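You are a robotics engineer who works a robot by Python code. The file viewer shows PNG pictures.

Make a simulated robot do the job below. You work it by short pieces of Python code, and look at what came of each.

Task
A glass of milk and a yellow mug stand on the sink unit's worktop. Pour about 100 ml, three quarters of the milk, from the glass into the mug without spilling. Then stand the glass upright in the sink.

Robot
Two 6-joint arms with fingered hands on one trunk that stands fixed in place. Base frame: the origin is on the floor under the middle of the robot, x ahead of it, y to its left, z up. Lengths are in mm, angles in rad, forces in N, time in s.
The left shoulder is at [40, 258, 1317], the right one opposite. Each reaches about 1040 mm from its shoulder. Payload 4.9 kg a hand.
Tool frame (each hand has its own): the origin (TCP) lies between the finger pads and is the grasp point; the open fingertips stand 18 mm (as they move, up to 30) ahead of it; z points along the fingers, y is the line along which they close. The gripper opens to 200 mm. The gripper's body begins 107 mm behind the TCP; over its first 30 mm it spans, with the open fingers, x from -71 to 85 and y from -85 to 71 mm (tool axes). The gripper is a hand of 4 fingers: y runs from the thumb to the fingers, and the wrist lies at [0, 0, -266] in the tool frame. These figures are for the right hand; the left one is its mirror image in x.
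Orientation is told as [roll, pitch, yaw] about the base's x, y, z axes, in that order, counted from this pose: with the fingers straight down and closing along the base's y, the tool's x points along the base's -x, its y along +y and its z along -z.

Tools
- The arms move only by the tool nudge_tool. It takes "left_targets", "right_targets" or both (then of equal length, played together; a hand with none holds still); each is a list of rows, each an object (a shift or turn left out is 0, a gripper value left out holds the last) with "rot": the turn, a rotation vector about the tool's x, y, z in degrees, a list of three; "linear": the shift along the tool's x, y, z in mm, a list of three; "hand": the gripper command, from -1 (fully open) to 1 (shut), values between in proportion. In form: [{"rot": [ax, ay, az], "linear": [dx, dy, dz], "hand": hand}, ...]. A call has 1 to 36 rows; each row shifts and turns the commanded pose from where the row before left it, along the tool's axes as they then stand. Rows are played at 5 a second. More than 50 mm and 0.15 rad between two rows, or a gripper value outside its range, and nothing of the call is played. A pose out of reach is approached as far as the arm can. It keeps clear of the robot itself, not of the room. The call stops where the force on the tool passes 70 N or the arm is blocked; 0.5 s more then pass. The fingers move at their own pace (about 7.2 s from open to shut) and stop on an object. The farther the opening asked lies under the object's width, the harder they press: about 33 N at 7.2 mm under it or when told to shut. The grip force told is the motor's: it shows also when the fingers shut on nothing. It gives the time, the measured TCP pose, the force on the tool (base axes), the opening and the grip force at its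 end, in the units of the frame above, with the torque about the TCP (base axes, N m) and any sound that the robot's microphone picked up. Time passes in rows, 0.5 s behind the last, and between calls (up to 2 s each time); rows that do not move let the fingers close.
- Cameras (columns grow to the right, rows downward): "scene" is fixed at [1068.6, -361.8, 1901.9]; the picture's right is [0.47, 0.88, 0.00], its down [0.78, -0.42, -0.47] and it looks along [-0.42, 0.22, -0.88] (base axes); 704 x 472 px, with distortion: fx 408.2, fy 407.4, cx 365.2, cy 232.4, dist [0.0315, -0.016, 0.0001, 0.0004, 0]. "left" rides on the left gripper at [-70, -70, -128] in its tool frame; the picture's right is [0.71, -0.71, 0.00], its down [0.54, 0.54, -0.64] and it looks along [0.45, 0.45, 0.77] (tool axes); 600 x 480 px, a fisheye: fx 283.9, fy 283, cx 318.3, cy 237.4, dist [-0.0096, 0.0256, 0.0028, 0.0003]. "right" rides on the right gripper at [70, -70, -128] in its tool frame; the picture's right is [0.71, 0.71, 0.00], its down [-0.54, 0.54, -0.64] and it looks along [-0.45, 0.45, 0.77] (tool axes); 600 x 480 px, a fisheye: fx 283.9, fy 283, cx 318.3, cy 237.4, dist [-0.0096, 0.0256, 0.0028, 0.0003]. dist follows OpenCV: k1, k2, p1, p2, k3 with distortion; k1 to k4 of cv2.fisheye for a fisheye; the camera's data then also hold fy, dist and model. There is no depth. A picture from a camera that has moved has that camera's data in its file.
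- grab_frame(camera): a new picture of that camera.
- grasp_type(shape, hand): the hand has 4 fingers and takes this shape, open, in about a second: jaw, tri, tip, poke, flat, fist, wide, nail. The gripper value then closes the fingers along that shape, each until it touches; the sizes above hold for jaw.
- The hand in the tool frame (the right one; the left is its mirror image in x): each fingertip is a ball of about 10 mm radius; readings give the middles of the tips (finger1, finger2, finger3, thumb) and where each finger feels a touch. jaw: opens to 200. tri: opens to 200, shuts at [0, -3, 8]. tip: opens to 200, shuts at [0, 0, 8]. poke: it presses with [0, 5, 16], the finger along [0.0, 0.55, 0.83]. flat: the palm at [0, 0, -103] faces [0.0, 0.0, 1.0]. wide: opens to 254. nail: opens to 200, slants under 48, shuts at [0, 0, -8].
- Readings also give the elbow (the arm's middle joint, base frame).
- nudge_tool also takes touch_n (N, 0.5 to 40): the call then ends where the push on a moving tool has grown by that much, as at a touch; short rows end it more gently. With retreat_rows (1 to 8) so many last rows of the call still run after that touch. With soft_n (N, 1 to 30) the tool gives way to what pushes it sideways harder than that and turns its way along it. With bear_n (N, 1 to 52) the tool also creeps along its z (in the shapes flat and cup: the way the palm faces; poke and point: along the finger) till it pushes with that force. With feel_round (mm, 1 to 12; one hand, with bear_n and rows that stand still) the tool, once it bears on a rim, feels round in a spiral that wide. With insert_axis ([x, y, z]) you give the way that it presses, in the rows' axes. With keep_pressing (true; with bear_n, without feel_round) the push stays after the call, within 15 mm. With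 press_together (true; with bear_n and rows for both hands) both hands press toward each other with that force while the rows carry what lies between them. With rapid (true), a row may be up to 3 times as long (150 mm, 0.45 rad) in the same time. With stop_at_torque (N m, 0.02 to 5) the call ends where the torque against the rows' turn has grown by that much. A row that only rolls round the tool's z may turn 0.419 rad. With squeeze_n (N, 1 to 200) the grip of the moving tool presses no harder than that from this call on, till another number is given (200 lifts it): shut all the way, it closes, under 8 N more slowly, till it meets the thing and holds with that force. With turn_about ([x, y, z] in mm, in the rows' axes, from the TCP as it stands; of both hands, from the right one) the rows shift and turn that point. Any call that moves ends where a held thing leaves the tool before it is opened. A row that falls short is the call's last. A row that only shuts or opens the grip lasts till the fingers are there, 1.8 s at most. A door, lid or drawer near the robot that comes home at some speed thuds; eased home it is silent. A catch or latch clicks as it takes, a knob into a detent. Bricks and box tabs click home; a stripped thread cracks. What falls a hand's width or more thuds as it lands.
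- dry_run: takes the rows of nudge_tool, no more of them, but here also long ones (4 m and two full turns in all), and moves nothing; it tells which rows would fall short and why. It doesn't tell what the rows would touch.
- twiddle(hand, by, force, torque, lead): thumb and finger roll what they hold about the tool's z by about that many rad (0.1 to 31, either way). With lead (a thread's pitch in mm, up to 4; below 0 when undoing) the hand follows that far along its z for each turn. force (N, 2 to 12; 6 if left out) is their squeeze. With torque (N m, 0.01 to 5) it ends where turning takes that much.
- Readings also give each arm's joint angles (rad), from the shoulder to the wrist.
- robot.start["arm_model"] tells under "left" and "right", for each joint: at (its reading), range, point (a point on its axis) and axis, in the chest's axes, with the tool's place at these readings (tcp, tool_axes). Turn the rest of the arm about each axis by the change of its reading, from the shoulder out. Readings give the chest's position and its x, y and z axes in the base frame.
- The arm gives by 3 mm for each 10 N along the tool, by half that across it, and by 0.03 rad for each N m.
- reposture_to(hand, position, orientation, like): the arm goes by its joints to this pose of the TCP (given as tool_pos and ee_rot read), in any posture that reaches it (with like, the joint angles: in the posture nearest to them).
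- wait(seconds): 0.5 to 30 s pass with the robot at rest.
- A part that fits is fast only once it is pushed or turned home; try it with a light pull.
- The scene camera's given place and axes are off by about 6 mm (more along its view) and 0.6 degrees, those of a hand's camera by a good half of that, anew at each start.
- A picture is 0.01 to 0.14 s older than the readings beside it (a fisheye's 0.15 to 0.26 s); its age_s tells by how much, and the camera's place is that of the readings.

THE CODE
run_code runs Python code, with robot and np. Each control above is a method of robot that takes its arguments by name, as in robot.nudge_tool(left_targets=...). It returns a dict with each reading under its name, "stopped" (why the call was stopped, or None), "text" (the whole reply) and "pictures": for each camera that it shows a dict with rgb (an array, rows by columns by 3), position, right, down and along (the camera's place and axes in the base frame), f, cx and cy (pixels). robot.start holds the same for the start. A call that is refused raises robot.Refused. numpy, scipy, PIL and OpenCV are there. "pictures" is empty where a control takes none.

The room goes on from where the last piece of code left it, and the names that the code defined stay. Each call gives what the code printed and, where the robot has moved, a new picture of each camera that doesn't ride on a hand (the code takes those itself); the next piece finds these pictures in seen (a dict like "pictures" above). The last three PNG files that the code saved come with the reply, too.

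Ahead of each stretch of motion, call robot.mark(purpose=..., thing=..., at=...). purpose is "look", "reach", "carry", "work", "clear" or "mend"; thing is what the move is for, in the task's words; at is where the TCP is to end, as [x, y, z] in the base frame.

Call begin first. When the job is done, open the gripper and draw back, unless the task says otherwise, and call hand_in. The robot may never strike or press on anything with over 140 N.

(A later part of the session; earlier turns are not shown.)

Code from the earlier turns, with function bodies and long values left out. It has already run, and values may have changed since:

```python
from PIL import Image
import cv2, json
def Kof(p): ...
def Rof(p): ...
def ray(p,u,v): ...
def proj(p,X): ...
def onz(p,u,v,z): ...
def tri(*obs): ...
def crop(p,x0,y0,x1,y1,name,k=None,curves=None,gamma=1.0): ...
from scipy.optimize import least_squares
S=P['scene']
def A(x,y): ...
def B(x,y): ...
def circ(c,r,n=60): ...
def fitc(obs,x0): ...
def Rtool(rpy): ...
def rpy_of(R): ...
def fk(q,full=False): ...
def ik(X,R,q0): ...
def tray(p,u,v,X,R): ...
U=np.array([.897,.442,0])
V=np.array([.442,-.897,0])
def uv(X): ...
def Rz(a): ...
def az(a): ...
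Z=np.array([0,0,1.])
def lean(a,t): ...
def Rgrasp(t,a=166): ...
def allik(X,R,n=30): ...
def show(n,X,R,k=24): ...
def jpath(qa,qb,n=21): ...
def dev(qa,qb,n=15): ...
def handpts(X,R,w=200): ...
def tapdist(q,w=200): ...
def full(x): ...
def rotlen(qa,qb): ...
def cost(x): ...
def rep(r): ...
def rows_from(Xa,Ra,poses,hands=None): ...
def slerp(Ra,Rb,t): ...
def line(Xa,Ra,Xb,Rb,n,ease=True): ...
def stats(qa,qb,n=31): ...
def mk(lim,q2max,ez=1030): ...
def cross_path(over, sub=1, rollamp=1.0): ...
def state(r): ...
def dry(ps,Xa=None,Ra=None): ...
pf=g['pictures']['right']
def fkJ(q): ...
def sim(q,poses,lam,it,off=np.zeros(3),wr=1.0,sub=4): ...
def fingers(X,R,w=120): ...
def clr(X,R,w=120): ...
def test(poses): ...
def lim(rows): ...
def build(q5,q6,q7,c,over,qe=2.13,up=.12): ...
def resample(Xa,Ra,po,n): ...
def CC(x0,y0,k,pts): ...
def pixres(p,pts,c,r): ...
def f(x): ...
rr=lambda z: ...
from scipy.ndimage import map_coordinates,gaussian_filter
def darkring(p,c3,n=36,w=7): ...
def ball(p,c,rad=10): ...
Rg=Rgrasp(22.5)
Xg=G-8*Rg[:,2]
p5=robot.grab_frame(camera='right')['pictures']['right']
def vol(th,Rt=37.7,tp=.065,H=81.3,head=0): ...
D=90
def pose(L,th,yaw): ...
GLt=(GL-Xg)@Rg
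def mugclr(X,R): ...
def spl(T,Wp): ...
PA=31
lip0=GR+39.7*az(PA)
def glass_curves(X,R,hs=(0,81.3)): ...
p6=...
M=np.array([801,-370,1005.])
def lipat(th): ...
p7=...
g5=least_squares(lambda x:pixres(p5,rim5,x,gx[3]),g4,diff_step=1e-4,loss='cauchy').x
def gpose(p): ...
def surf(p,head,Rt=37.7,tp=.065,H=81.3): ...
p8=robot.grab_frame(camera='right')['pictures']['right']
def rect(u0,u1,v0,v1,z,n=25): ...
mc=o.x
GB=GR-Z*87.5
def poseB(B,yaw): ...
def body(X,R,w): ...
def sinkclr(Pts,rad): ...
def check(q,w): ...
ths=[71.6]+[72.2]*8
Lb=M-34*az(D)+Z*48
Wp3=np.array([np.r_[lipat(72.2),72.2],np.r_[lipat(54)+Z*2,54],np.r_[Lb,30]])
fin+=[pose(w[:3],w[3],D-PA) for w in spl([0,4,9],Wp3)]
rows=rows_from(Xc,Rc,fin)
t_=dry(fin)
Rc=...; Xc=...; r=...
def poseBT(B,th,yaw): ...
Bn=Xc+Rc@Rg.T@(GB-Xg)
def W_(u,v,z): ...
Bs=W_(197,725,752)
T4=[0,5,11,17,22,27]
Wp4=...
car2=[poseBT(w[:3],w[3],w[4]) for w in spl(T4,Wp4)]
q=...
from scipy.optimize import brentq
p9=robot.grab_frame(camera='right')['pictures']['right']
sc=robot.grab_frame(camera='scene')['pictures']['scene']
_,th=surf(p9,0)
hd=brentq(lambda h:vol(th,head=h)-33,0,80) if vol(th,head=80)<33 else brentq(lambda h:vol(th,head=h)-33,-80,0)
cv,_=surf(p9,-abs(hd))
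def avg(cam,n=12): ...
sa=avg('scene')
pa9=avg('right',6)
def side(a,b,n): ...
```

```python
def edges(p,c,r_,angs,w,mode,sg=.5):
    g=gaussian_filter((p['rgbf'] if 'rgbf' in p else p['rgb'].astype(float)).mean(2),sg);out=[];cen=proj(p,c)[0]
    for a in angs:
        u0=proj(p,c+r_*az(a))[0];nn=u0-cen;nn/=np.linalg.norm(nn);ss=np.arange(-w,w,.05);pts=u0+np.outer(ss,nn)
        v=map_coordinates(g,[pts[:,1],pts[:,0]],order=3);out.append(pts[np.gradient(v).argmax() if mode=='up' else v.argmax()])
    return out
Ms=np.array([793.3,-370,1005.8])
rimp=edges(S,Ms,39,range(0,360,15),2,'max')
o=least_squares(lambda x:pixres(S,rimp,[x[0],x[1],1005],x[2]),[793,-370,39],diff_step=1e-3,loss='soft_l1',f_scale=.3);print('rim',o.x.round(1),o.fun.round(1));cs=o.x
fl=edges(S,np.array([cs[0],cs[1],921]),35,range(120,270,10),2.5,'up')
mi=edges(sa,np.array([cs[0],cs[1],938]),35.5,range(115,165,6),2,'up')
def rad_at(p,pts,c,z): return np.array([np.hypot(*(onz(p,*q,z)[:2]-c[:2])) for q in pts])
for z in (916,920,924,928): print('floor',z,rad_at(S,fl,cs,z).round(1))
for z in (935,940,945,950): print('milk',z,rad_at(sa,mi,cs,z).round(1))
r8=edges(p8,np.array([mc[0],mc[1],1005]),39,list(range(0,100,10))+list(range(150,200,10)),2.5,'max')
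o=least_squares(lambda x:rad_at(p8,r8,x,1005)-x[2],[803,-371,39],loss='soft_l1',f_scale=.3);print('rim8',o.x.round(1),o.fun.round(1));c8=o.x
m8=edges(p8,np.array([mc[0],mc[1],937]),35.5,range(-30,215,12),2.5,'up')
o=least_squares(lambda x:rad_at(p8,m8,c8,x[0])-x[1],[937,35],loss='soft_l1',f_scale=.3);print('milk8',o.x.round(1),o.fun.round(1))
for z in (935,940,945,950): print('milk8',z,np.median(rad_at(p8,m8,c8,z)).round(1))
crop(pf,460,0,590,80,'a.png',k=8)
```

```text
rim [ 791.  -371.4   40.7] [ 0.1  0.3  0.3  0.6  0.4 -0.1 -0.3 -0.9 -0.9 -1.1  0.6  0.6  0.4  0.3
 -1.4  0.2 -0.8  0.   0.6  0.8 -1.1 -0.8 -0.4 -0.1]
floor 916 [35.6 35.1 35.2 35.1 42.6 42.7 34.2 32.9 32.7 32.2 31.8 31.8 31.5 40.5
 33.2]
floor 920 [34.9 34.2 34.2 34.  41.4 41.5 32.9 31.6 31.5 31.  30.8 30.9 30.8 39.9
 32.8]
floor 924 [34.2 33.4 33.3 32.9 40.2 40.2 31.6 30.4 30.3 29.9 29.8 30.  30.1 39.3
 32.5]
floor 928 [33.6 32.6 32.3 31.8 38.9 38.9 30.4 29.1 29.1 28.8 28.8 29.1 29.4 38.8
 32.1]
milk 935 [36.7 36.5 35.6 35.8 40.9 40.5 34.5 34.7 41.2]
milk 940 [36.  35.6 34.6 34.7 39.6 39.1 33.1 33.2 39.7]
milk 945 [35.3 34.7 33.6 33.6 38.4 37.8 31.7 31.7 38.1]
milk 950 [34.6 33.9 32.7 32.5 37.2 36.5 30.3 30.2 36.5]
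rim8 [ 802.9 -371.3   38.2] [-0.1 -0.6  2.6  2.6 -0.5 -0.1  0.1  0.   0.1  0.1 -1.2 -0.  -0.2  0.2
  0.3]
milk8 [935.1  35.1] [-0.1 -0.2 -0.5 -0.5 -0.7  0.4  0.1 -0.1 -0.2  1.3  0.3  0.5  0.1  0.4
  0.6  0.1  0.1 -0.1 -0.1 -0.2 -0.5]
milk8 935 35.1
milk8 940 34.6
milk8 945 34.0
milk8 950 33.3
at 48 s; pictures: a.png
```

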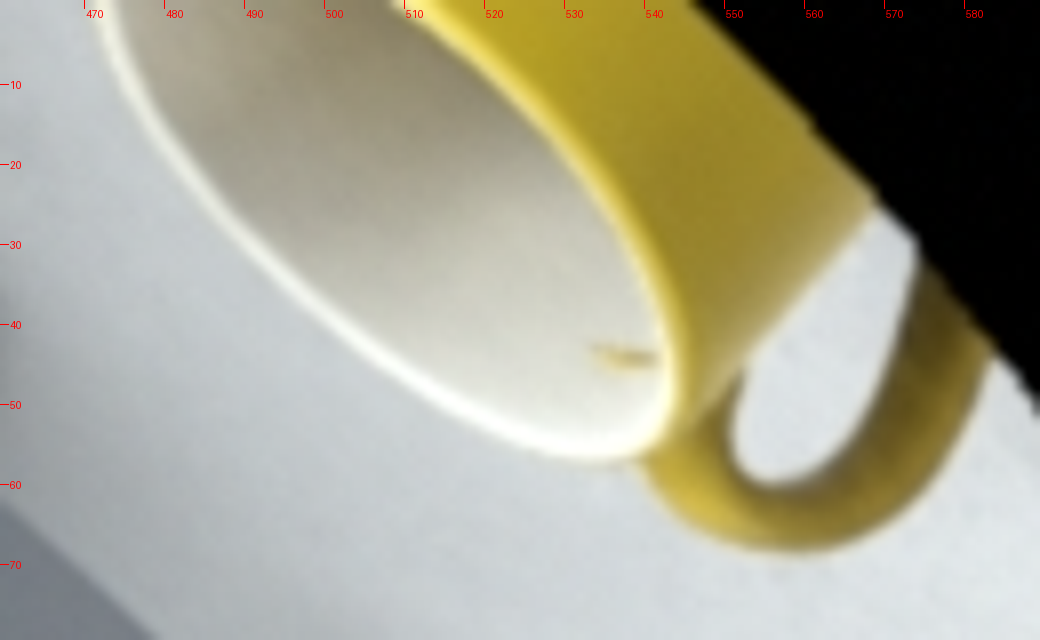

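```python
Wp5=np.array([np.r_[Bn,30,59],np.r_[W_(465,765,990),12,45],np.r_[W_(365,738,974),0,14]])
c3=[poseBT(w[:3],w[3],w[4]) for w in spl([0,5,12],Wp5)]
rows=rows_from(Xc,Rc,c3);t_=dry(c3);print(np.min([mugclr(*p) for p in c3],axis=0),lim(rows),t_)
if 'every' in t_:
    robot.mark(purpose='carry',thing='glass, to the sink',at=poseB(Bs,-30)[0].round().tolist())
    r=robot.nudge_tool(right_targets=rows);rep(r);Xc,Rc=c3[-1]
    sb=avg('scene');p10=avg('right',4)
    crop(sb,235,295,345,385,'a.png',k=10,gamma=1.5);crop(p10,0,0,600,480,'b.png',k=2,gamma=1.5)
```

```text
[21 20 62] (np.float64(21.12211884982953), np.float64(0.11046419039009399)) every row is in reach
{'stopped': None, 'time': 51.1, 'right_tool_pos': [652.4, -502.4, 1031.3], 'right_ee_rot': [-0.007, -0.396, 0.001], 'right_wrist_force': [0.7, 0.7, -3.0], 'right_ft_torque': [-0.01, 0.02, -0.01], 'right_gripper_width': 70.5, 'right_finger_force': 14.8, 'right_shape': 'jaw', 'right_fingertips': [[45.9, 0.2, 8.7], [-0.2, 47.1, 8.9], [-48.8, -0.7, 8.1], [-0.2, -41.4, 8.0]], 'right_touch': [[38.2, 1.0, 9.6], [0.4, 40.6, 7.1], [-42.6, -0.4, 4.3], [-0.7, -35.6, 7.6]], 'right_joint angles': [0.485, 0.724, 0.0, 1.672, 1.478, -2.157, -0.754], 'right_elbow': [199.9, -505.3, 1083.6], "right joints allow a turn about the tool's z of": [3.665, -2.094]}
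["right joints allow a turn about the tool's z of: [3.665, -2.094]", 'stops so far: 1']
at 51 s; pictures: scene, a.png, b.png
```

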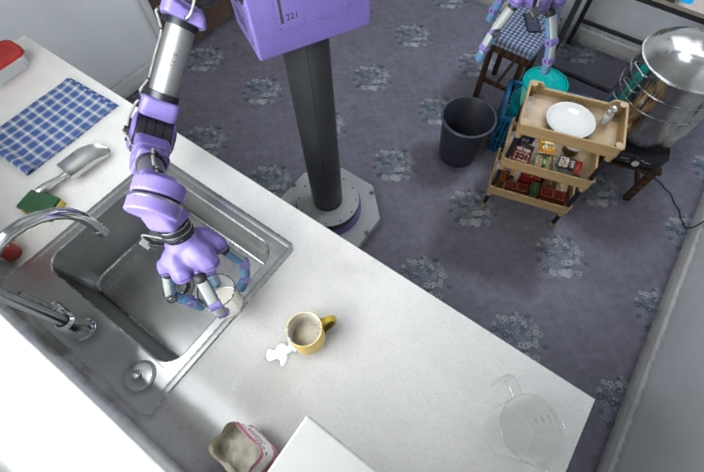

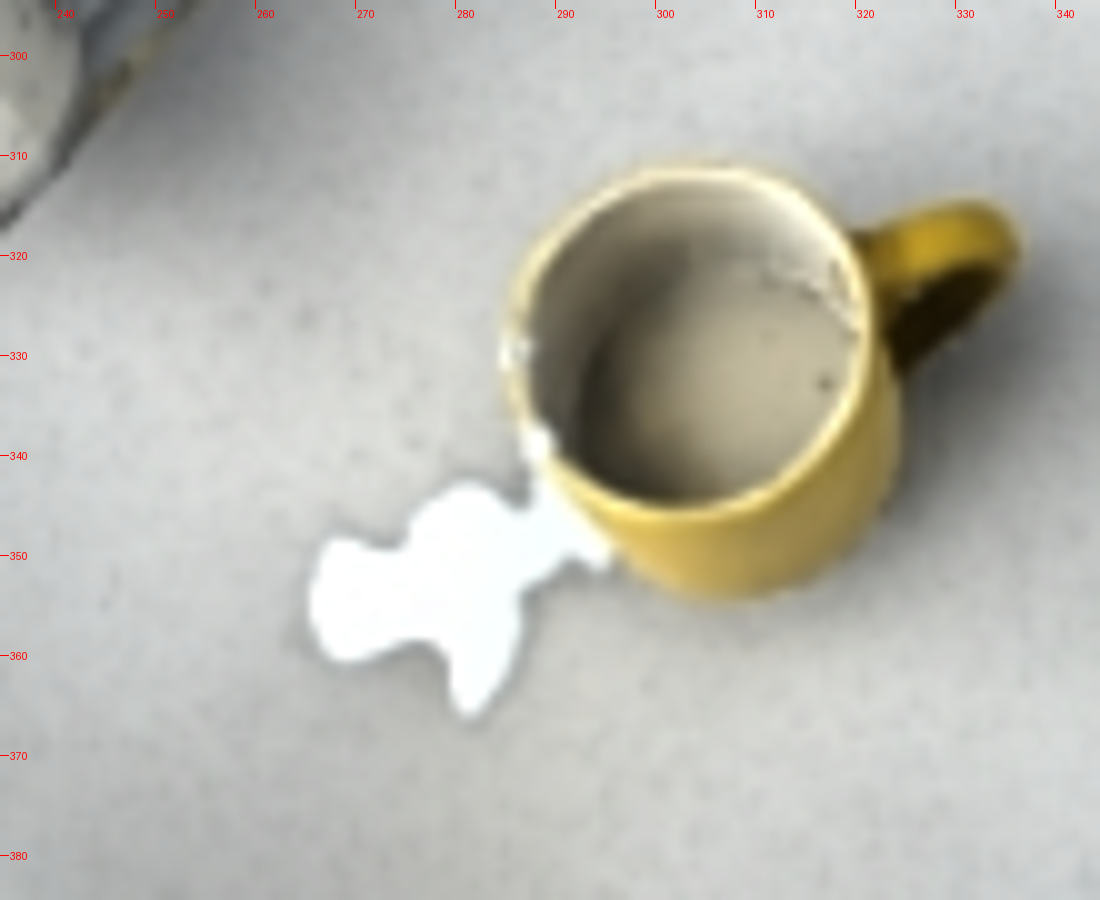

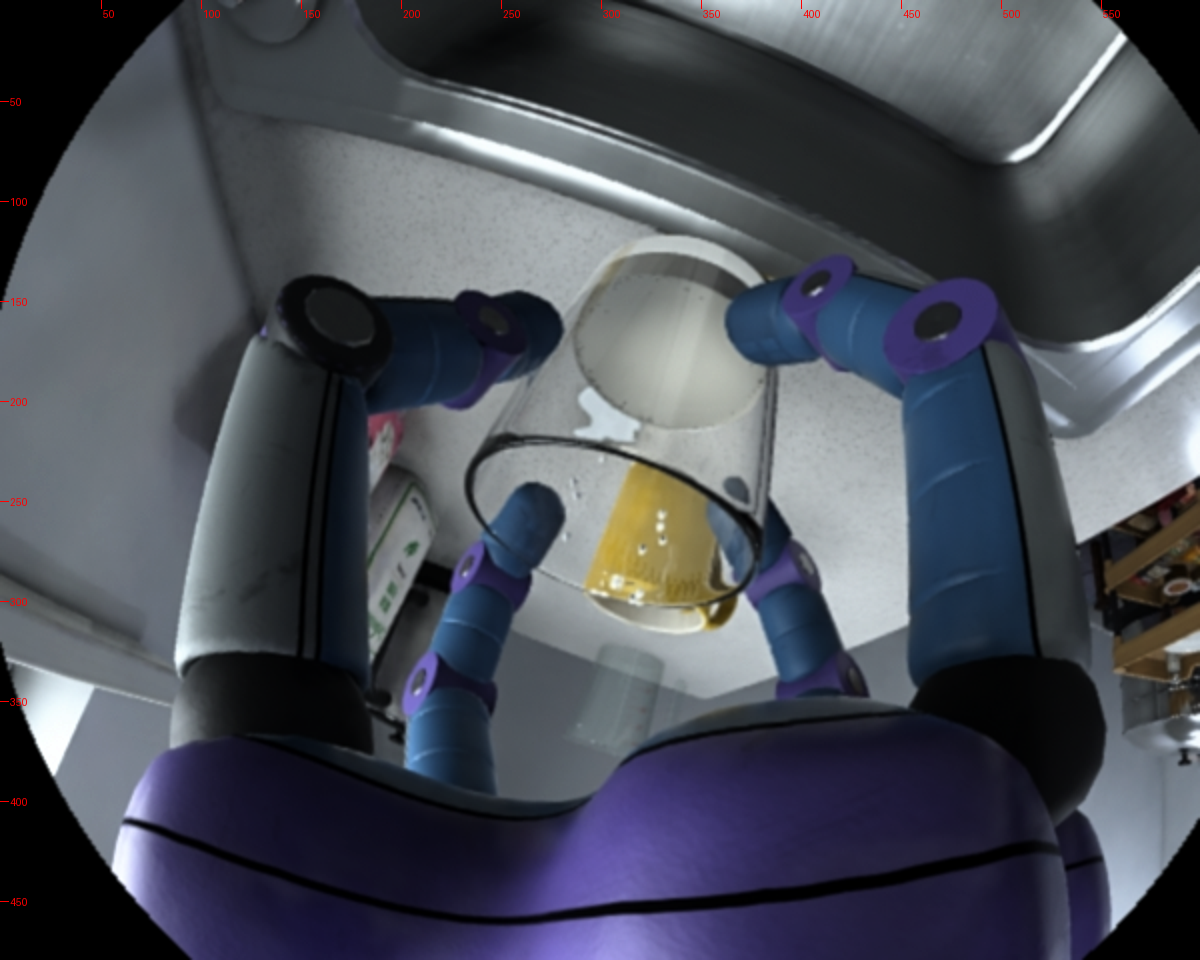

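```python
g_=sb['rgbf'].mean(2);bg=np.median(g_[368:375,262:296]);fr=np.clip((g_[341:369,262:297]-bg)/(g_[352,278]-bg),0,1);fr[fr<.15]=0
a0=onz(S,280,354,915);px=np.linalg.norm(np.cross(onz(S,281,354,915)-a0,onz(S,280,355,915)-a0));print('puddle mm2',fr.sum()*px,(fr>.85).sum()*px)
c,Q=gpose(p10);print(np.degrees(np.arccos(min(1,Q[2,2]))))
cv=[c+circ(-Z*h,37.7-.065*h)@Q.T for h in (81.3,71.3)]
crop(p10,275,110,395,230,'t1.png',k=6,gamma=1.3,curves=cv);crop(p5,265,110,395,250,'t2.png',k=6,gamma=1.3,curves=[circ(g5-Z*h,37.7-.065*h) for h in (81.3,43.7)]);side('t1.png','t2.png','a.png')
crop(S,280,305,330,355,'t1.png',k=14,gamma=.7,curves=[circ([793,-370,921],35,24)]);crop(sb,280,305,330,355,'t2.png',k=14,gamma=.7,curves=[circ([793,-370,944],35,24)]);side('t1.png','t2.png','b.png')
```

```text
puddle mm2 2226.87701885352 1723.7458291550531
0.2619899891426248
at 51 s; pictures: t1.png, t2.png, b.png
```

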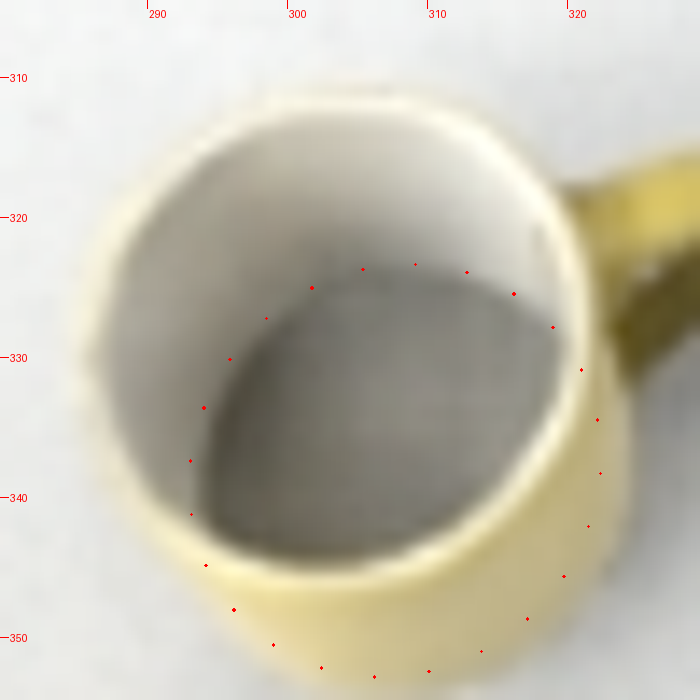

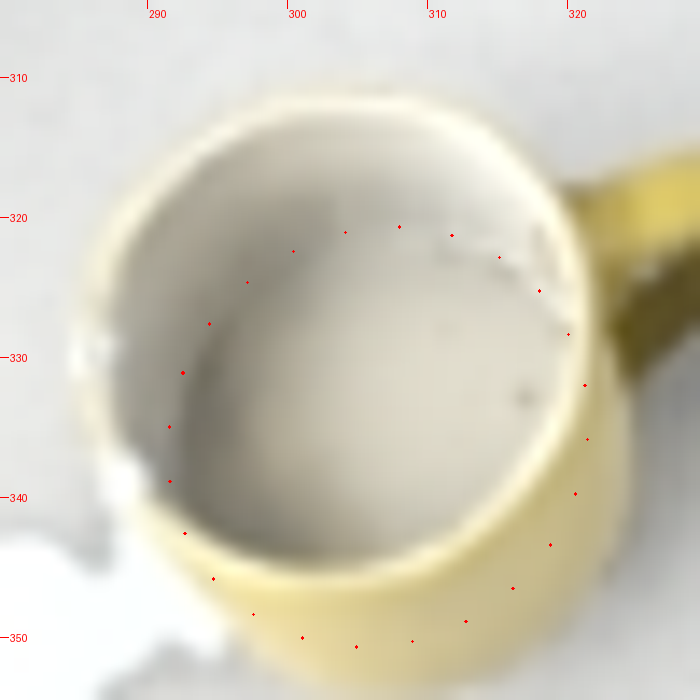

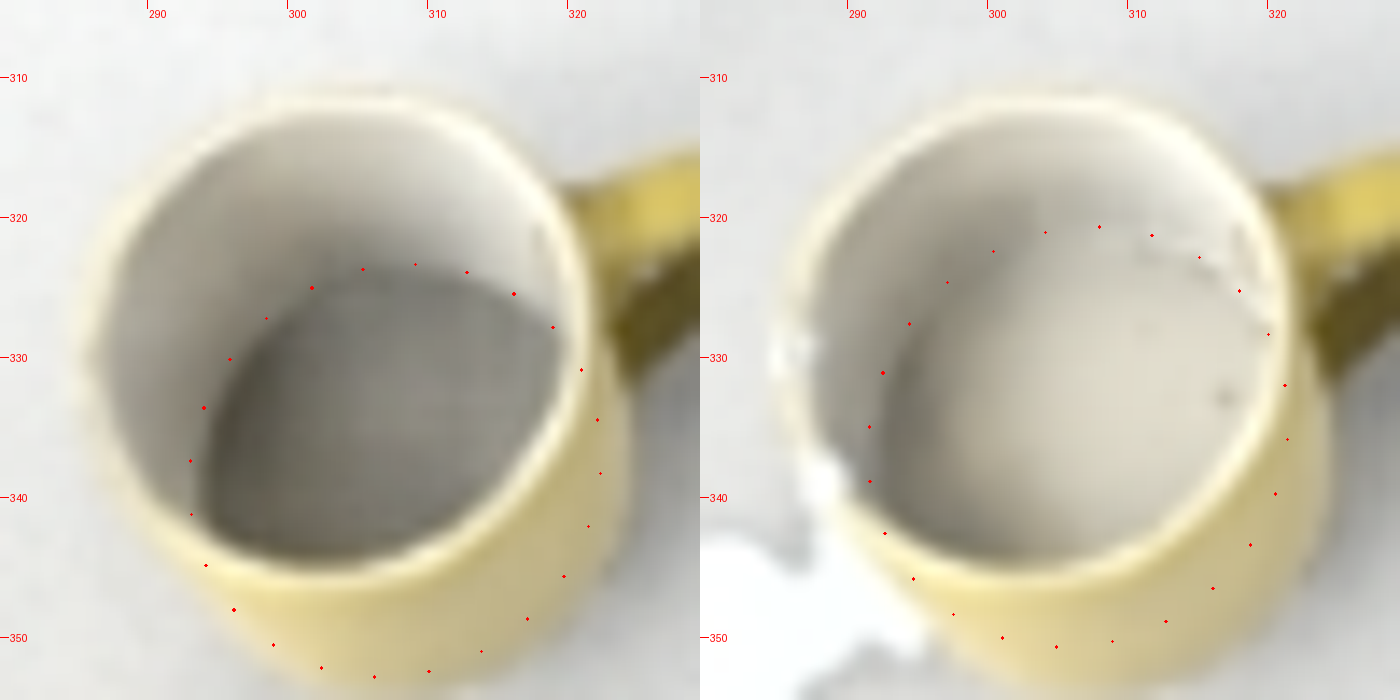

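View /workdir/runs/start0/a.png

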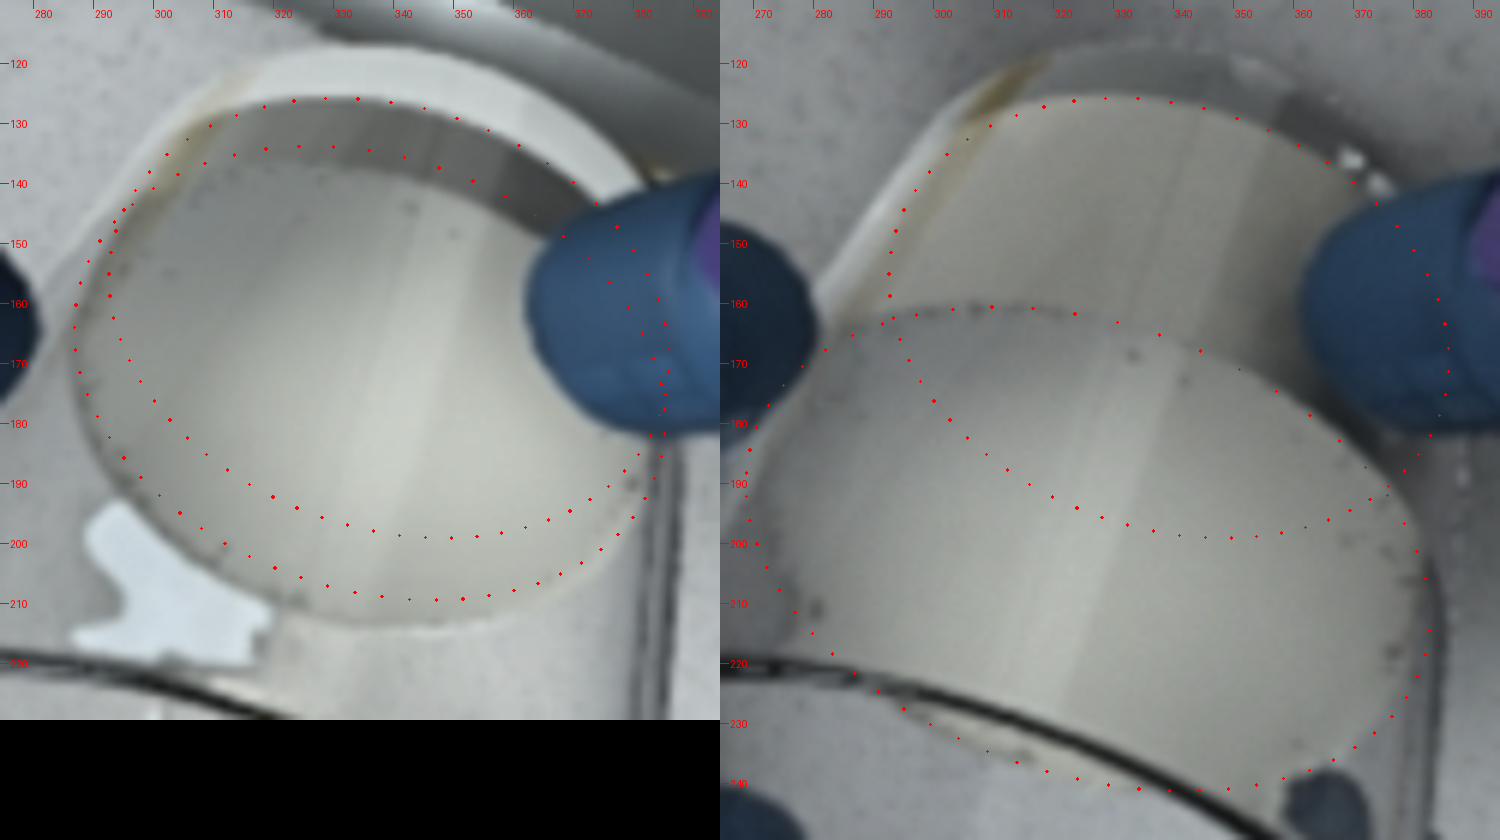

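```python
m=(fr>.5).astype(np.uint8);cn=max(cv2.findContours(m,cv2.RETR_EXTERNAL,cv2.CHAIN_APPROX_NONE)[0],key=len)[:,0]+[262,341]
PUD=np.array([onz(S,u,v,915) for u,v in cn])+[8,-1,0];print(PUD.min(0),PUD.max(0))
drops=np.array([onz(S,288,339,1005),onz(S,285.5,330,1005)])+[9,0,0];print(drops)
for p,n in ((p7,'t1.png'),(p8,'t2.png')): crop(p,250,190,385,320,n,k=5,gamma=3,curves=[PUD[::2],drops])
crop(pa9,250,170,385,300,'t3.png',k=5,gamma=3,curves=[PUD[::2],drops]);crop(p10,260,185,395,320,'t4.png',k=5,gamma=1.3,curves=[PUD[::2],drops])
side('t1.png','t2.png','a.png');side('t3.png','t4.png','b.png')
crop(sb,195,265,260,330,'c.png',k=14,curves=[x+[-7,0,0] for x in [c+circ(-Z*h,37.7-.065*h,30)@Q.T for h in (81.3,0)]])
print(onz(p7,314,333,938),onz(p7,309,325,938))
```

```text
[ 778.7246045  -475.70228283  915.        ] [ 828.37313663 -408.50145022  915.        ]
[[ 807.50418919 -408.23000295 1005.        ]
 [ 786.67000034 -405.36512778 1005.        ]]
[ 803.17450249 -361.04676131  938.        ] [ 809.75267011 -367.37361859  938.        ]
at 51 s; pictures: a.png, b.png, c.png
```

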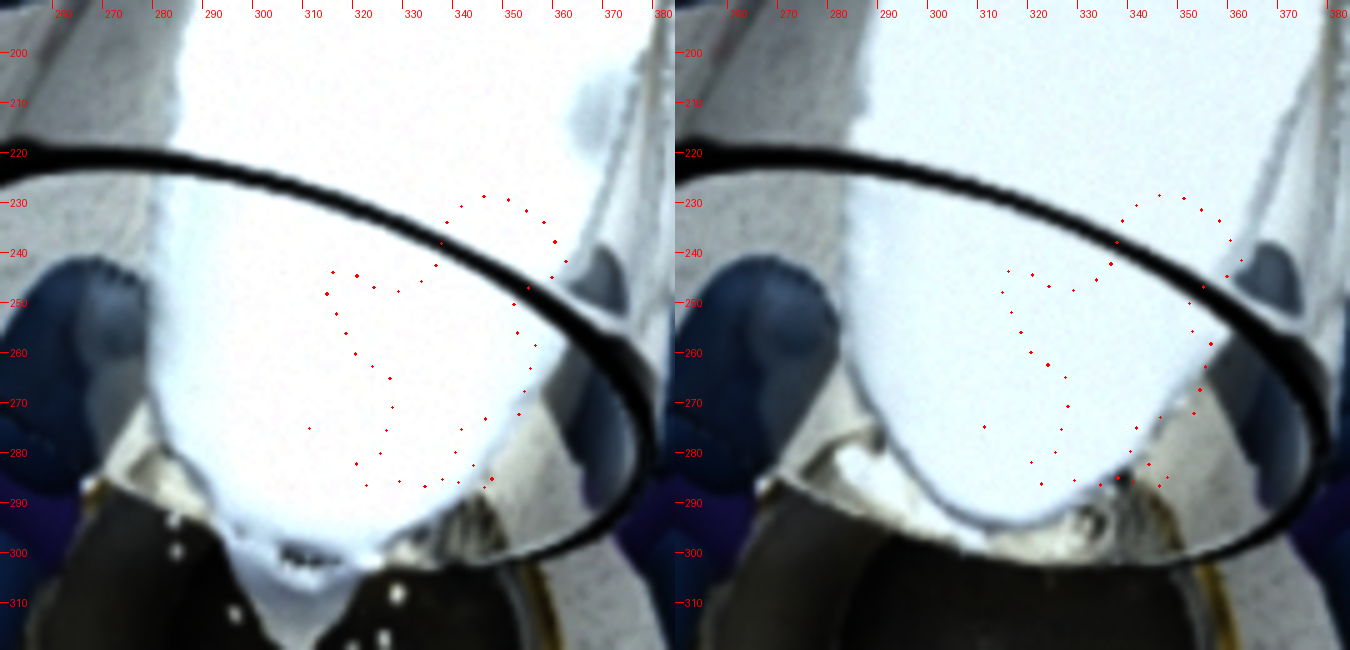

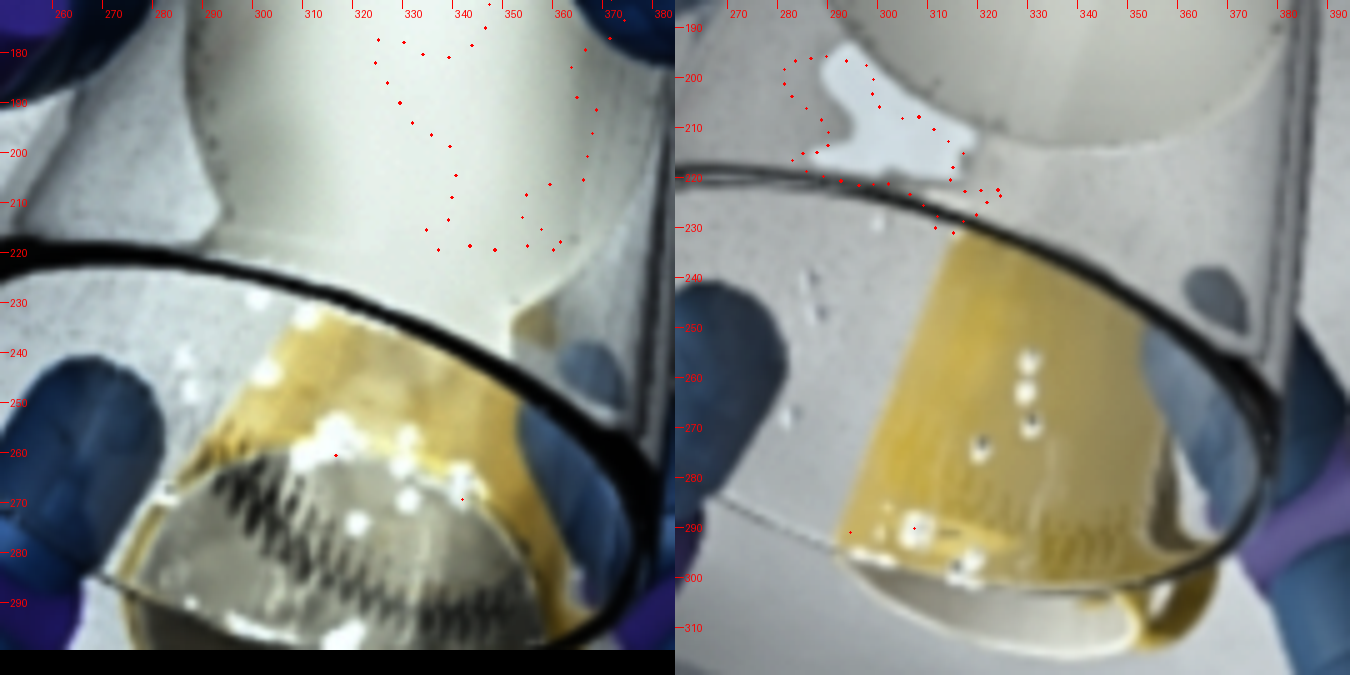

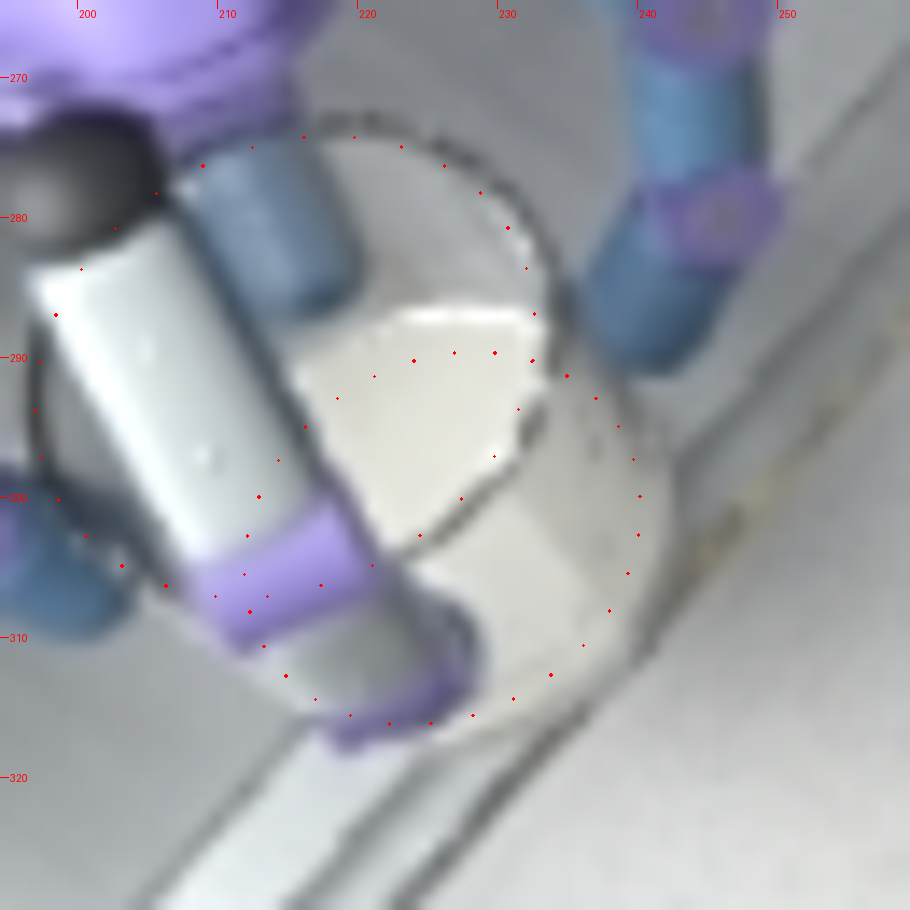

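```python
cv8,_=surf(p8,0);print('lip seen at the pour',cv8[1][cv8[1][:,2].argmin()],'planned',lipat(71),'mug seen',c8)
M=np.array([801.5,-370.5,1005.5])
def lip2(th): return M+az(D)*np.interp(th,[50,64,80],[-15,6,6])+Z*np.interp(th,[50,64,72,80],[38,30,24,20])
print([(t,mugclr(*pose(lip2(t),t,59))[:2]) for t in (50,57,64,68,72,76,80)])
Ln=Xc+Rc@Rg.T@(lip0-Xg)
Wp6=np.array([np.r_[Ln,0,14],[765,-432,1066,17,47],np.r_[lip2(50)+[0,-5,3],47,59],np.r_[lip2(65),65,59]])
c4=[pose(w[:3],w[3],w[4]) for w in spl([0,7,13,19],Wp6)]
rows=rows_from(Xc,Rc,c4);t_=dry(c4);cl=[mugclr(*p)[:2] for p in c4];print(cl,lim(rows),t_)
if 'every' in t_ and np.min(cl)>=6:
    robot.mark(purpose='mend',thing='top up the milk in the yellow mug to 100 ml',at=c4[-1][0].round().tolist())
    r=robot.nudge_tool(right_targets=rows);rep(r);Xc,Rc=c4[-1]
    p11=robot.grab_frame(camera='right')['pictures']['right'];cv,th=surf(p11,0);lp=cv[1][cv[1][:,2].argmin()];print(th,lp)
    crop(p11,215,105,415,385,'a.png',k=4,gamma=1.3,curves=[circ([803,-371.5,1005],41),np.array([[lp[0],lp[1]+k,1005] for k in (0,10,20)])])
```

```text
lip seen at the pour [ 803.83739192 -390.38829348 1033.70748395] planned [ 801.         -387.08333333 1027.35714286] mug seen [ 802.89633538 -371.34348217   38.22360587]
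[(50, (15, 13)), (57, (12, 9)), (64, (10, 7)), (68, (11, 7)), (72, (12, 6)), (76, (13, 6)), (80, (15, 6))]
[(116, 114), (107, 105), (95, 92), (81, 77), (67, 64), (56, 54), (48, 48), (42, 43), (36, 38), (30, 31), (25, 25), (21, 19), (18, 16), (16, 13), (14, 11), (12, 9), (11, 8), (10, 7), (10, 7)] (np.float64(20.766592367559817), np.float64(0.12371245087857748)) every row is in reach
{'stopped': None, 'time': 55.4, 'right_tool_pos': [801.8, -411.7, 1059.9], 'right_ee_rot': [-0.793, 0.444, 0.757], 'right_wrist_force': [-0.6, 0.1, -2.7], 'right_ft_torque': [0.07, 0.0, 0.01], 'right_gripper_width': 70.8, 'right_finger_force': 15.2, 'right_shape': 'jaw', 'right_fingertips': [[46.0, 0.8, 7.2], [0.3, 47.9, 8.0], [-48.7, 1.6, 8.1], [-0.2, -41.4, 8.0]], 'right_touch': [[39.3, 1.5, 10.4], [1.2, 40.7, 7.3], [-42.5, 0.4, 5.2], [-0.2, -35.2, 7.7]], 'right_joint angles': [0.89, -0.068, 0.0, 1.07, -0.243, -1.93, -2.033], 'right_elbow': [349.1, -232.9, 1106.5], "right joints allow a turn about the tool's z of": [5.061, -0.873]}
["right joints allow a turn about the tool's z of: [5.061, -0.873]", 'stops so far: 1']
64.70738752527318 [ 803.27027081 -368.93006374 1041.1427583 ]
at 56 s; pictures: scene, a.png
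```

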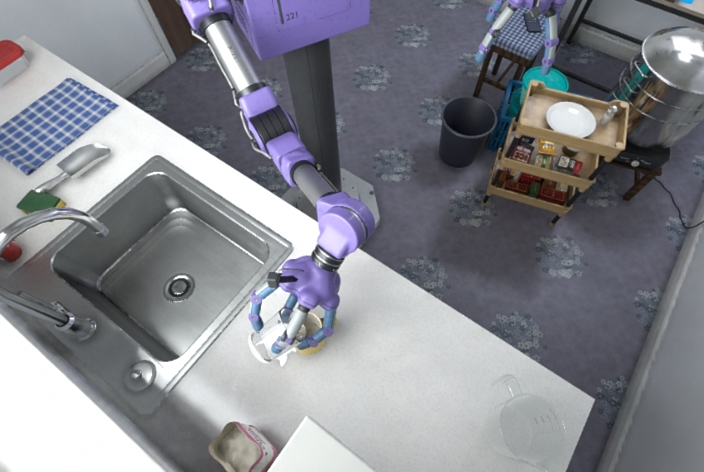

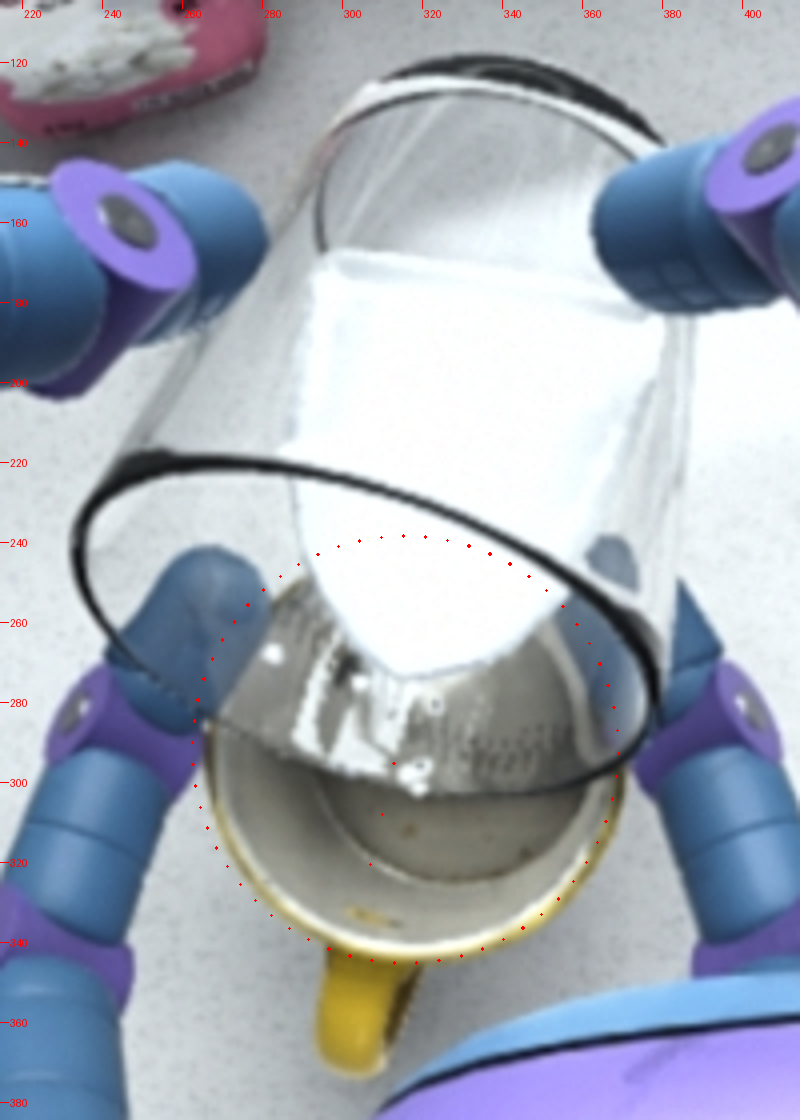

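```python
p11=avg('right',5);_,th=surf(p11,0)
hs=[brentq(lambda h:vol(th,head=h)-v,-30,5) for v in (33,45)];print(th,hs)
crop(p11,240,140,400,350,'a.png',k=5,gamma=1.5,curves=[surf(p11,h)[0][0] for h in hs])
crop(p11,255,240,385,355,'b.png',k=8,gamma=1)
```

```text
64.68034887970704 [-6.680338754630882, -3.4794344345003454]
at 56 s; pictures: a.png, b.png
```

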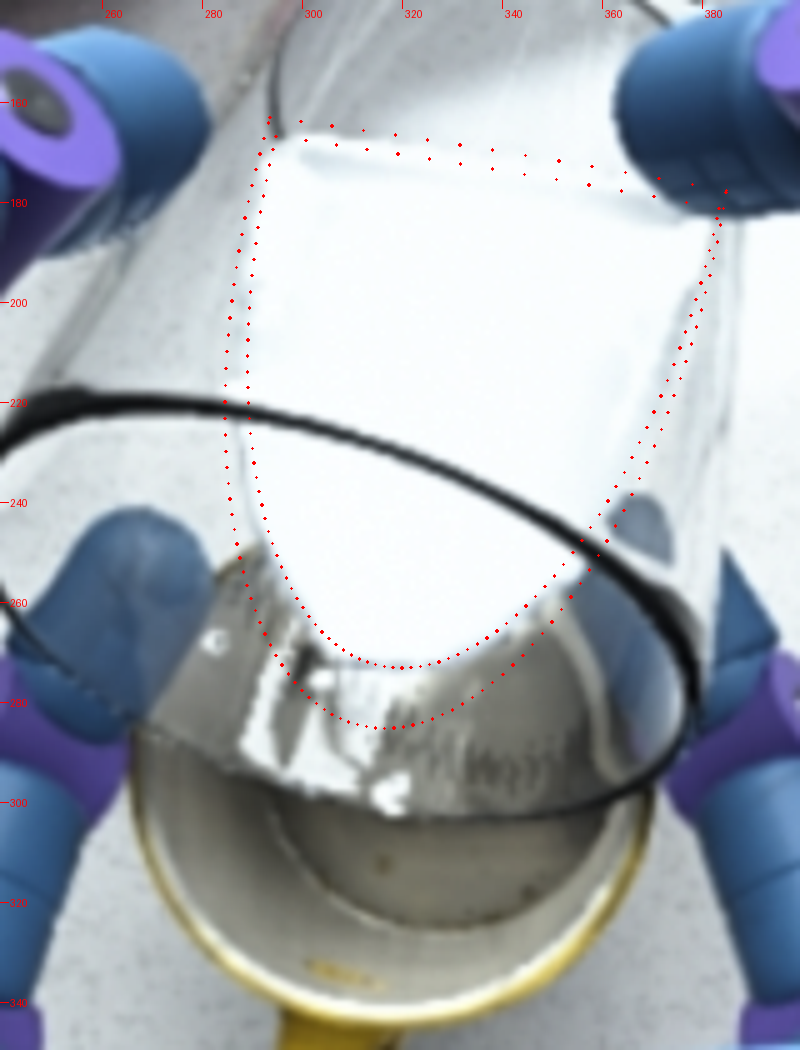

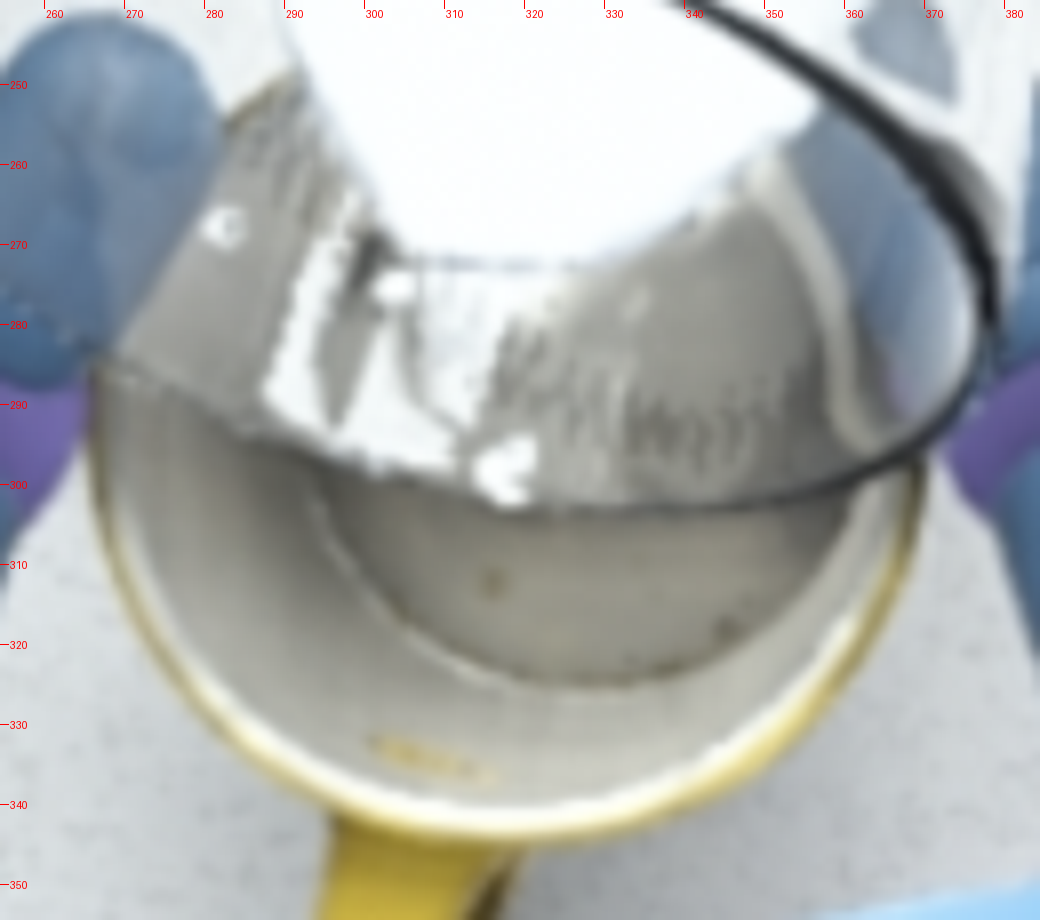

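```python
def lip2(th): return M+az(D)*np.interp(th,[30,50,64,72,80],[-30,-12,6,8,8])+Z*np.interp(th,[30,50,64,72,80],[48,39,30,24,20])
ths=[67.5,71,75,77.7,78.3,78.3,78.3,78.3,75,69,62,55,47,40,34,31,30]
fin=[pose(lip2(t),t,59) for t in ths]
rows=rows_from(Xc,Rc,fin);t_=dry(fin);cl=np.min([mugclr(*p) for p in fin],axis=0);print(cl,lim(rows),t_)
if 'every' in t_ and cl.min()>=5:
    robot.mark(purpose='mend',thing='top up the milk in the yellow mug to 100 ml',at=fin[-1][0].round().tolist())
    r=robot.nudge_tool(right_targets=rows);rep(r);Xc,Rc=fin[-1]
    p12=avg('right',3);sc2=avg('scene',6)
    crop(pa9,260,105,400,345,'t1.png',k=4,gamma=2);crop(p12,260,105,400,345,'t2.png',k=4,gamma=2)
    crop(sa,240,300,340,385,'t3.png',k=7,gamma=1.5);crop(sc2,240,300,340,385,'t4.png',k=7,gamma=1.5)
    side('t1.png','t2.png','a.png');side('t3.png','t4.png','b.png')
```

```text
[10  5 65] (np.float64(11.524258176670008), np.float64(0.13962634015954642)) every row is in reach
{'stopped': None, 'time': 59.8, 'right_tool_pos': [801.4, -453.6, 1047.8], 'right_ee_rot': [-0.364, -0.004, 0.864], 'right_wrist_force': [0.2, -0.1, -3.0], 'right_ft_torque': [0.04, 0.01, -0.05], 'right_gripper_width': 70.8, 'right_finger_force': 15.1, 'right_shape': 'jaw', 'right_fingertips': [[44.6, 0.1, 7.9], [0.0, 47.4, 7.9], [-48.7, 1.6, 8.1], [-0.2, -41.4, 8.0]], 'right_touch': [[39.1, 0.5, 10.2], [1.3, 40.5, 7.2], [-42.7, 0.0, 5.0], [-1.3, -34.5, 7.7]], 'right_joint angles': [0.993, 0.223, 0.0, 1.04, 0.681, -2.142, -1.88], 'right_elbow': [362.0, -340.6, 1147.9], "right joints allow a turn about the tool's z of": [4.887, -1.047]}
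["right joints allow a turn about the tool's z of: [4.887, -1.047]", 'stops so far: 1']
at 60 s; pictures: scene, t4.png, a.png, b.png
```

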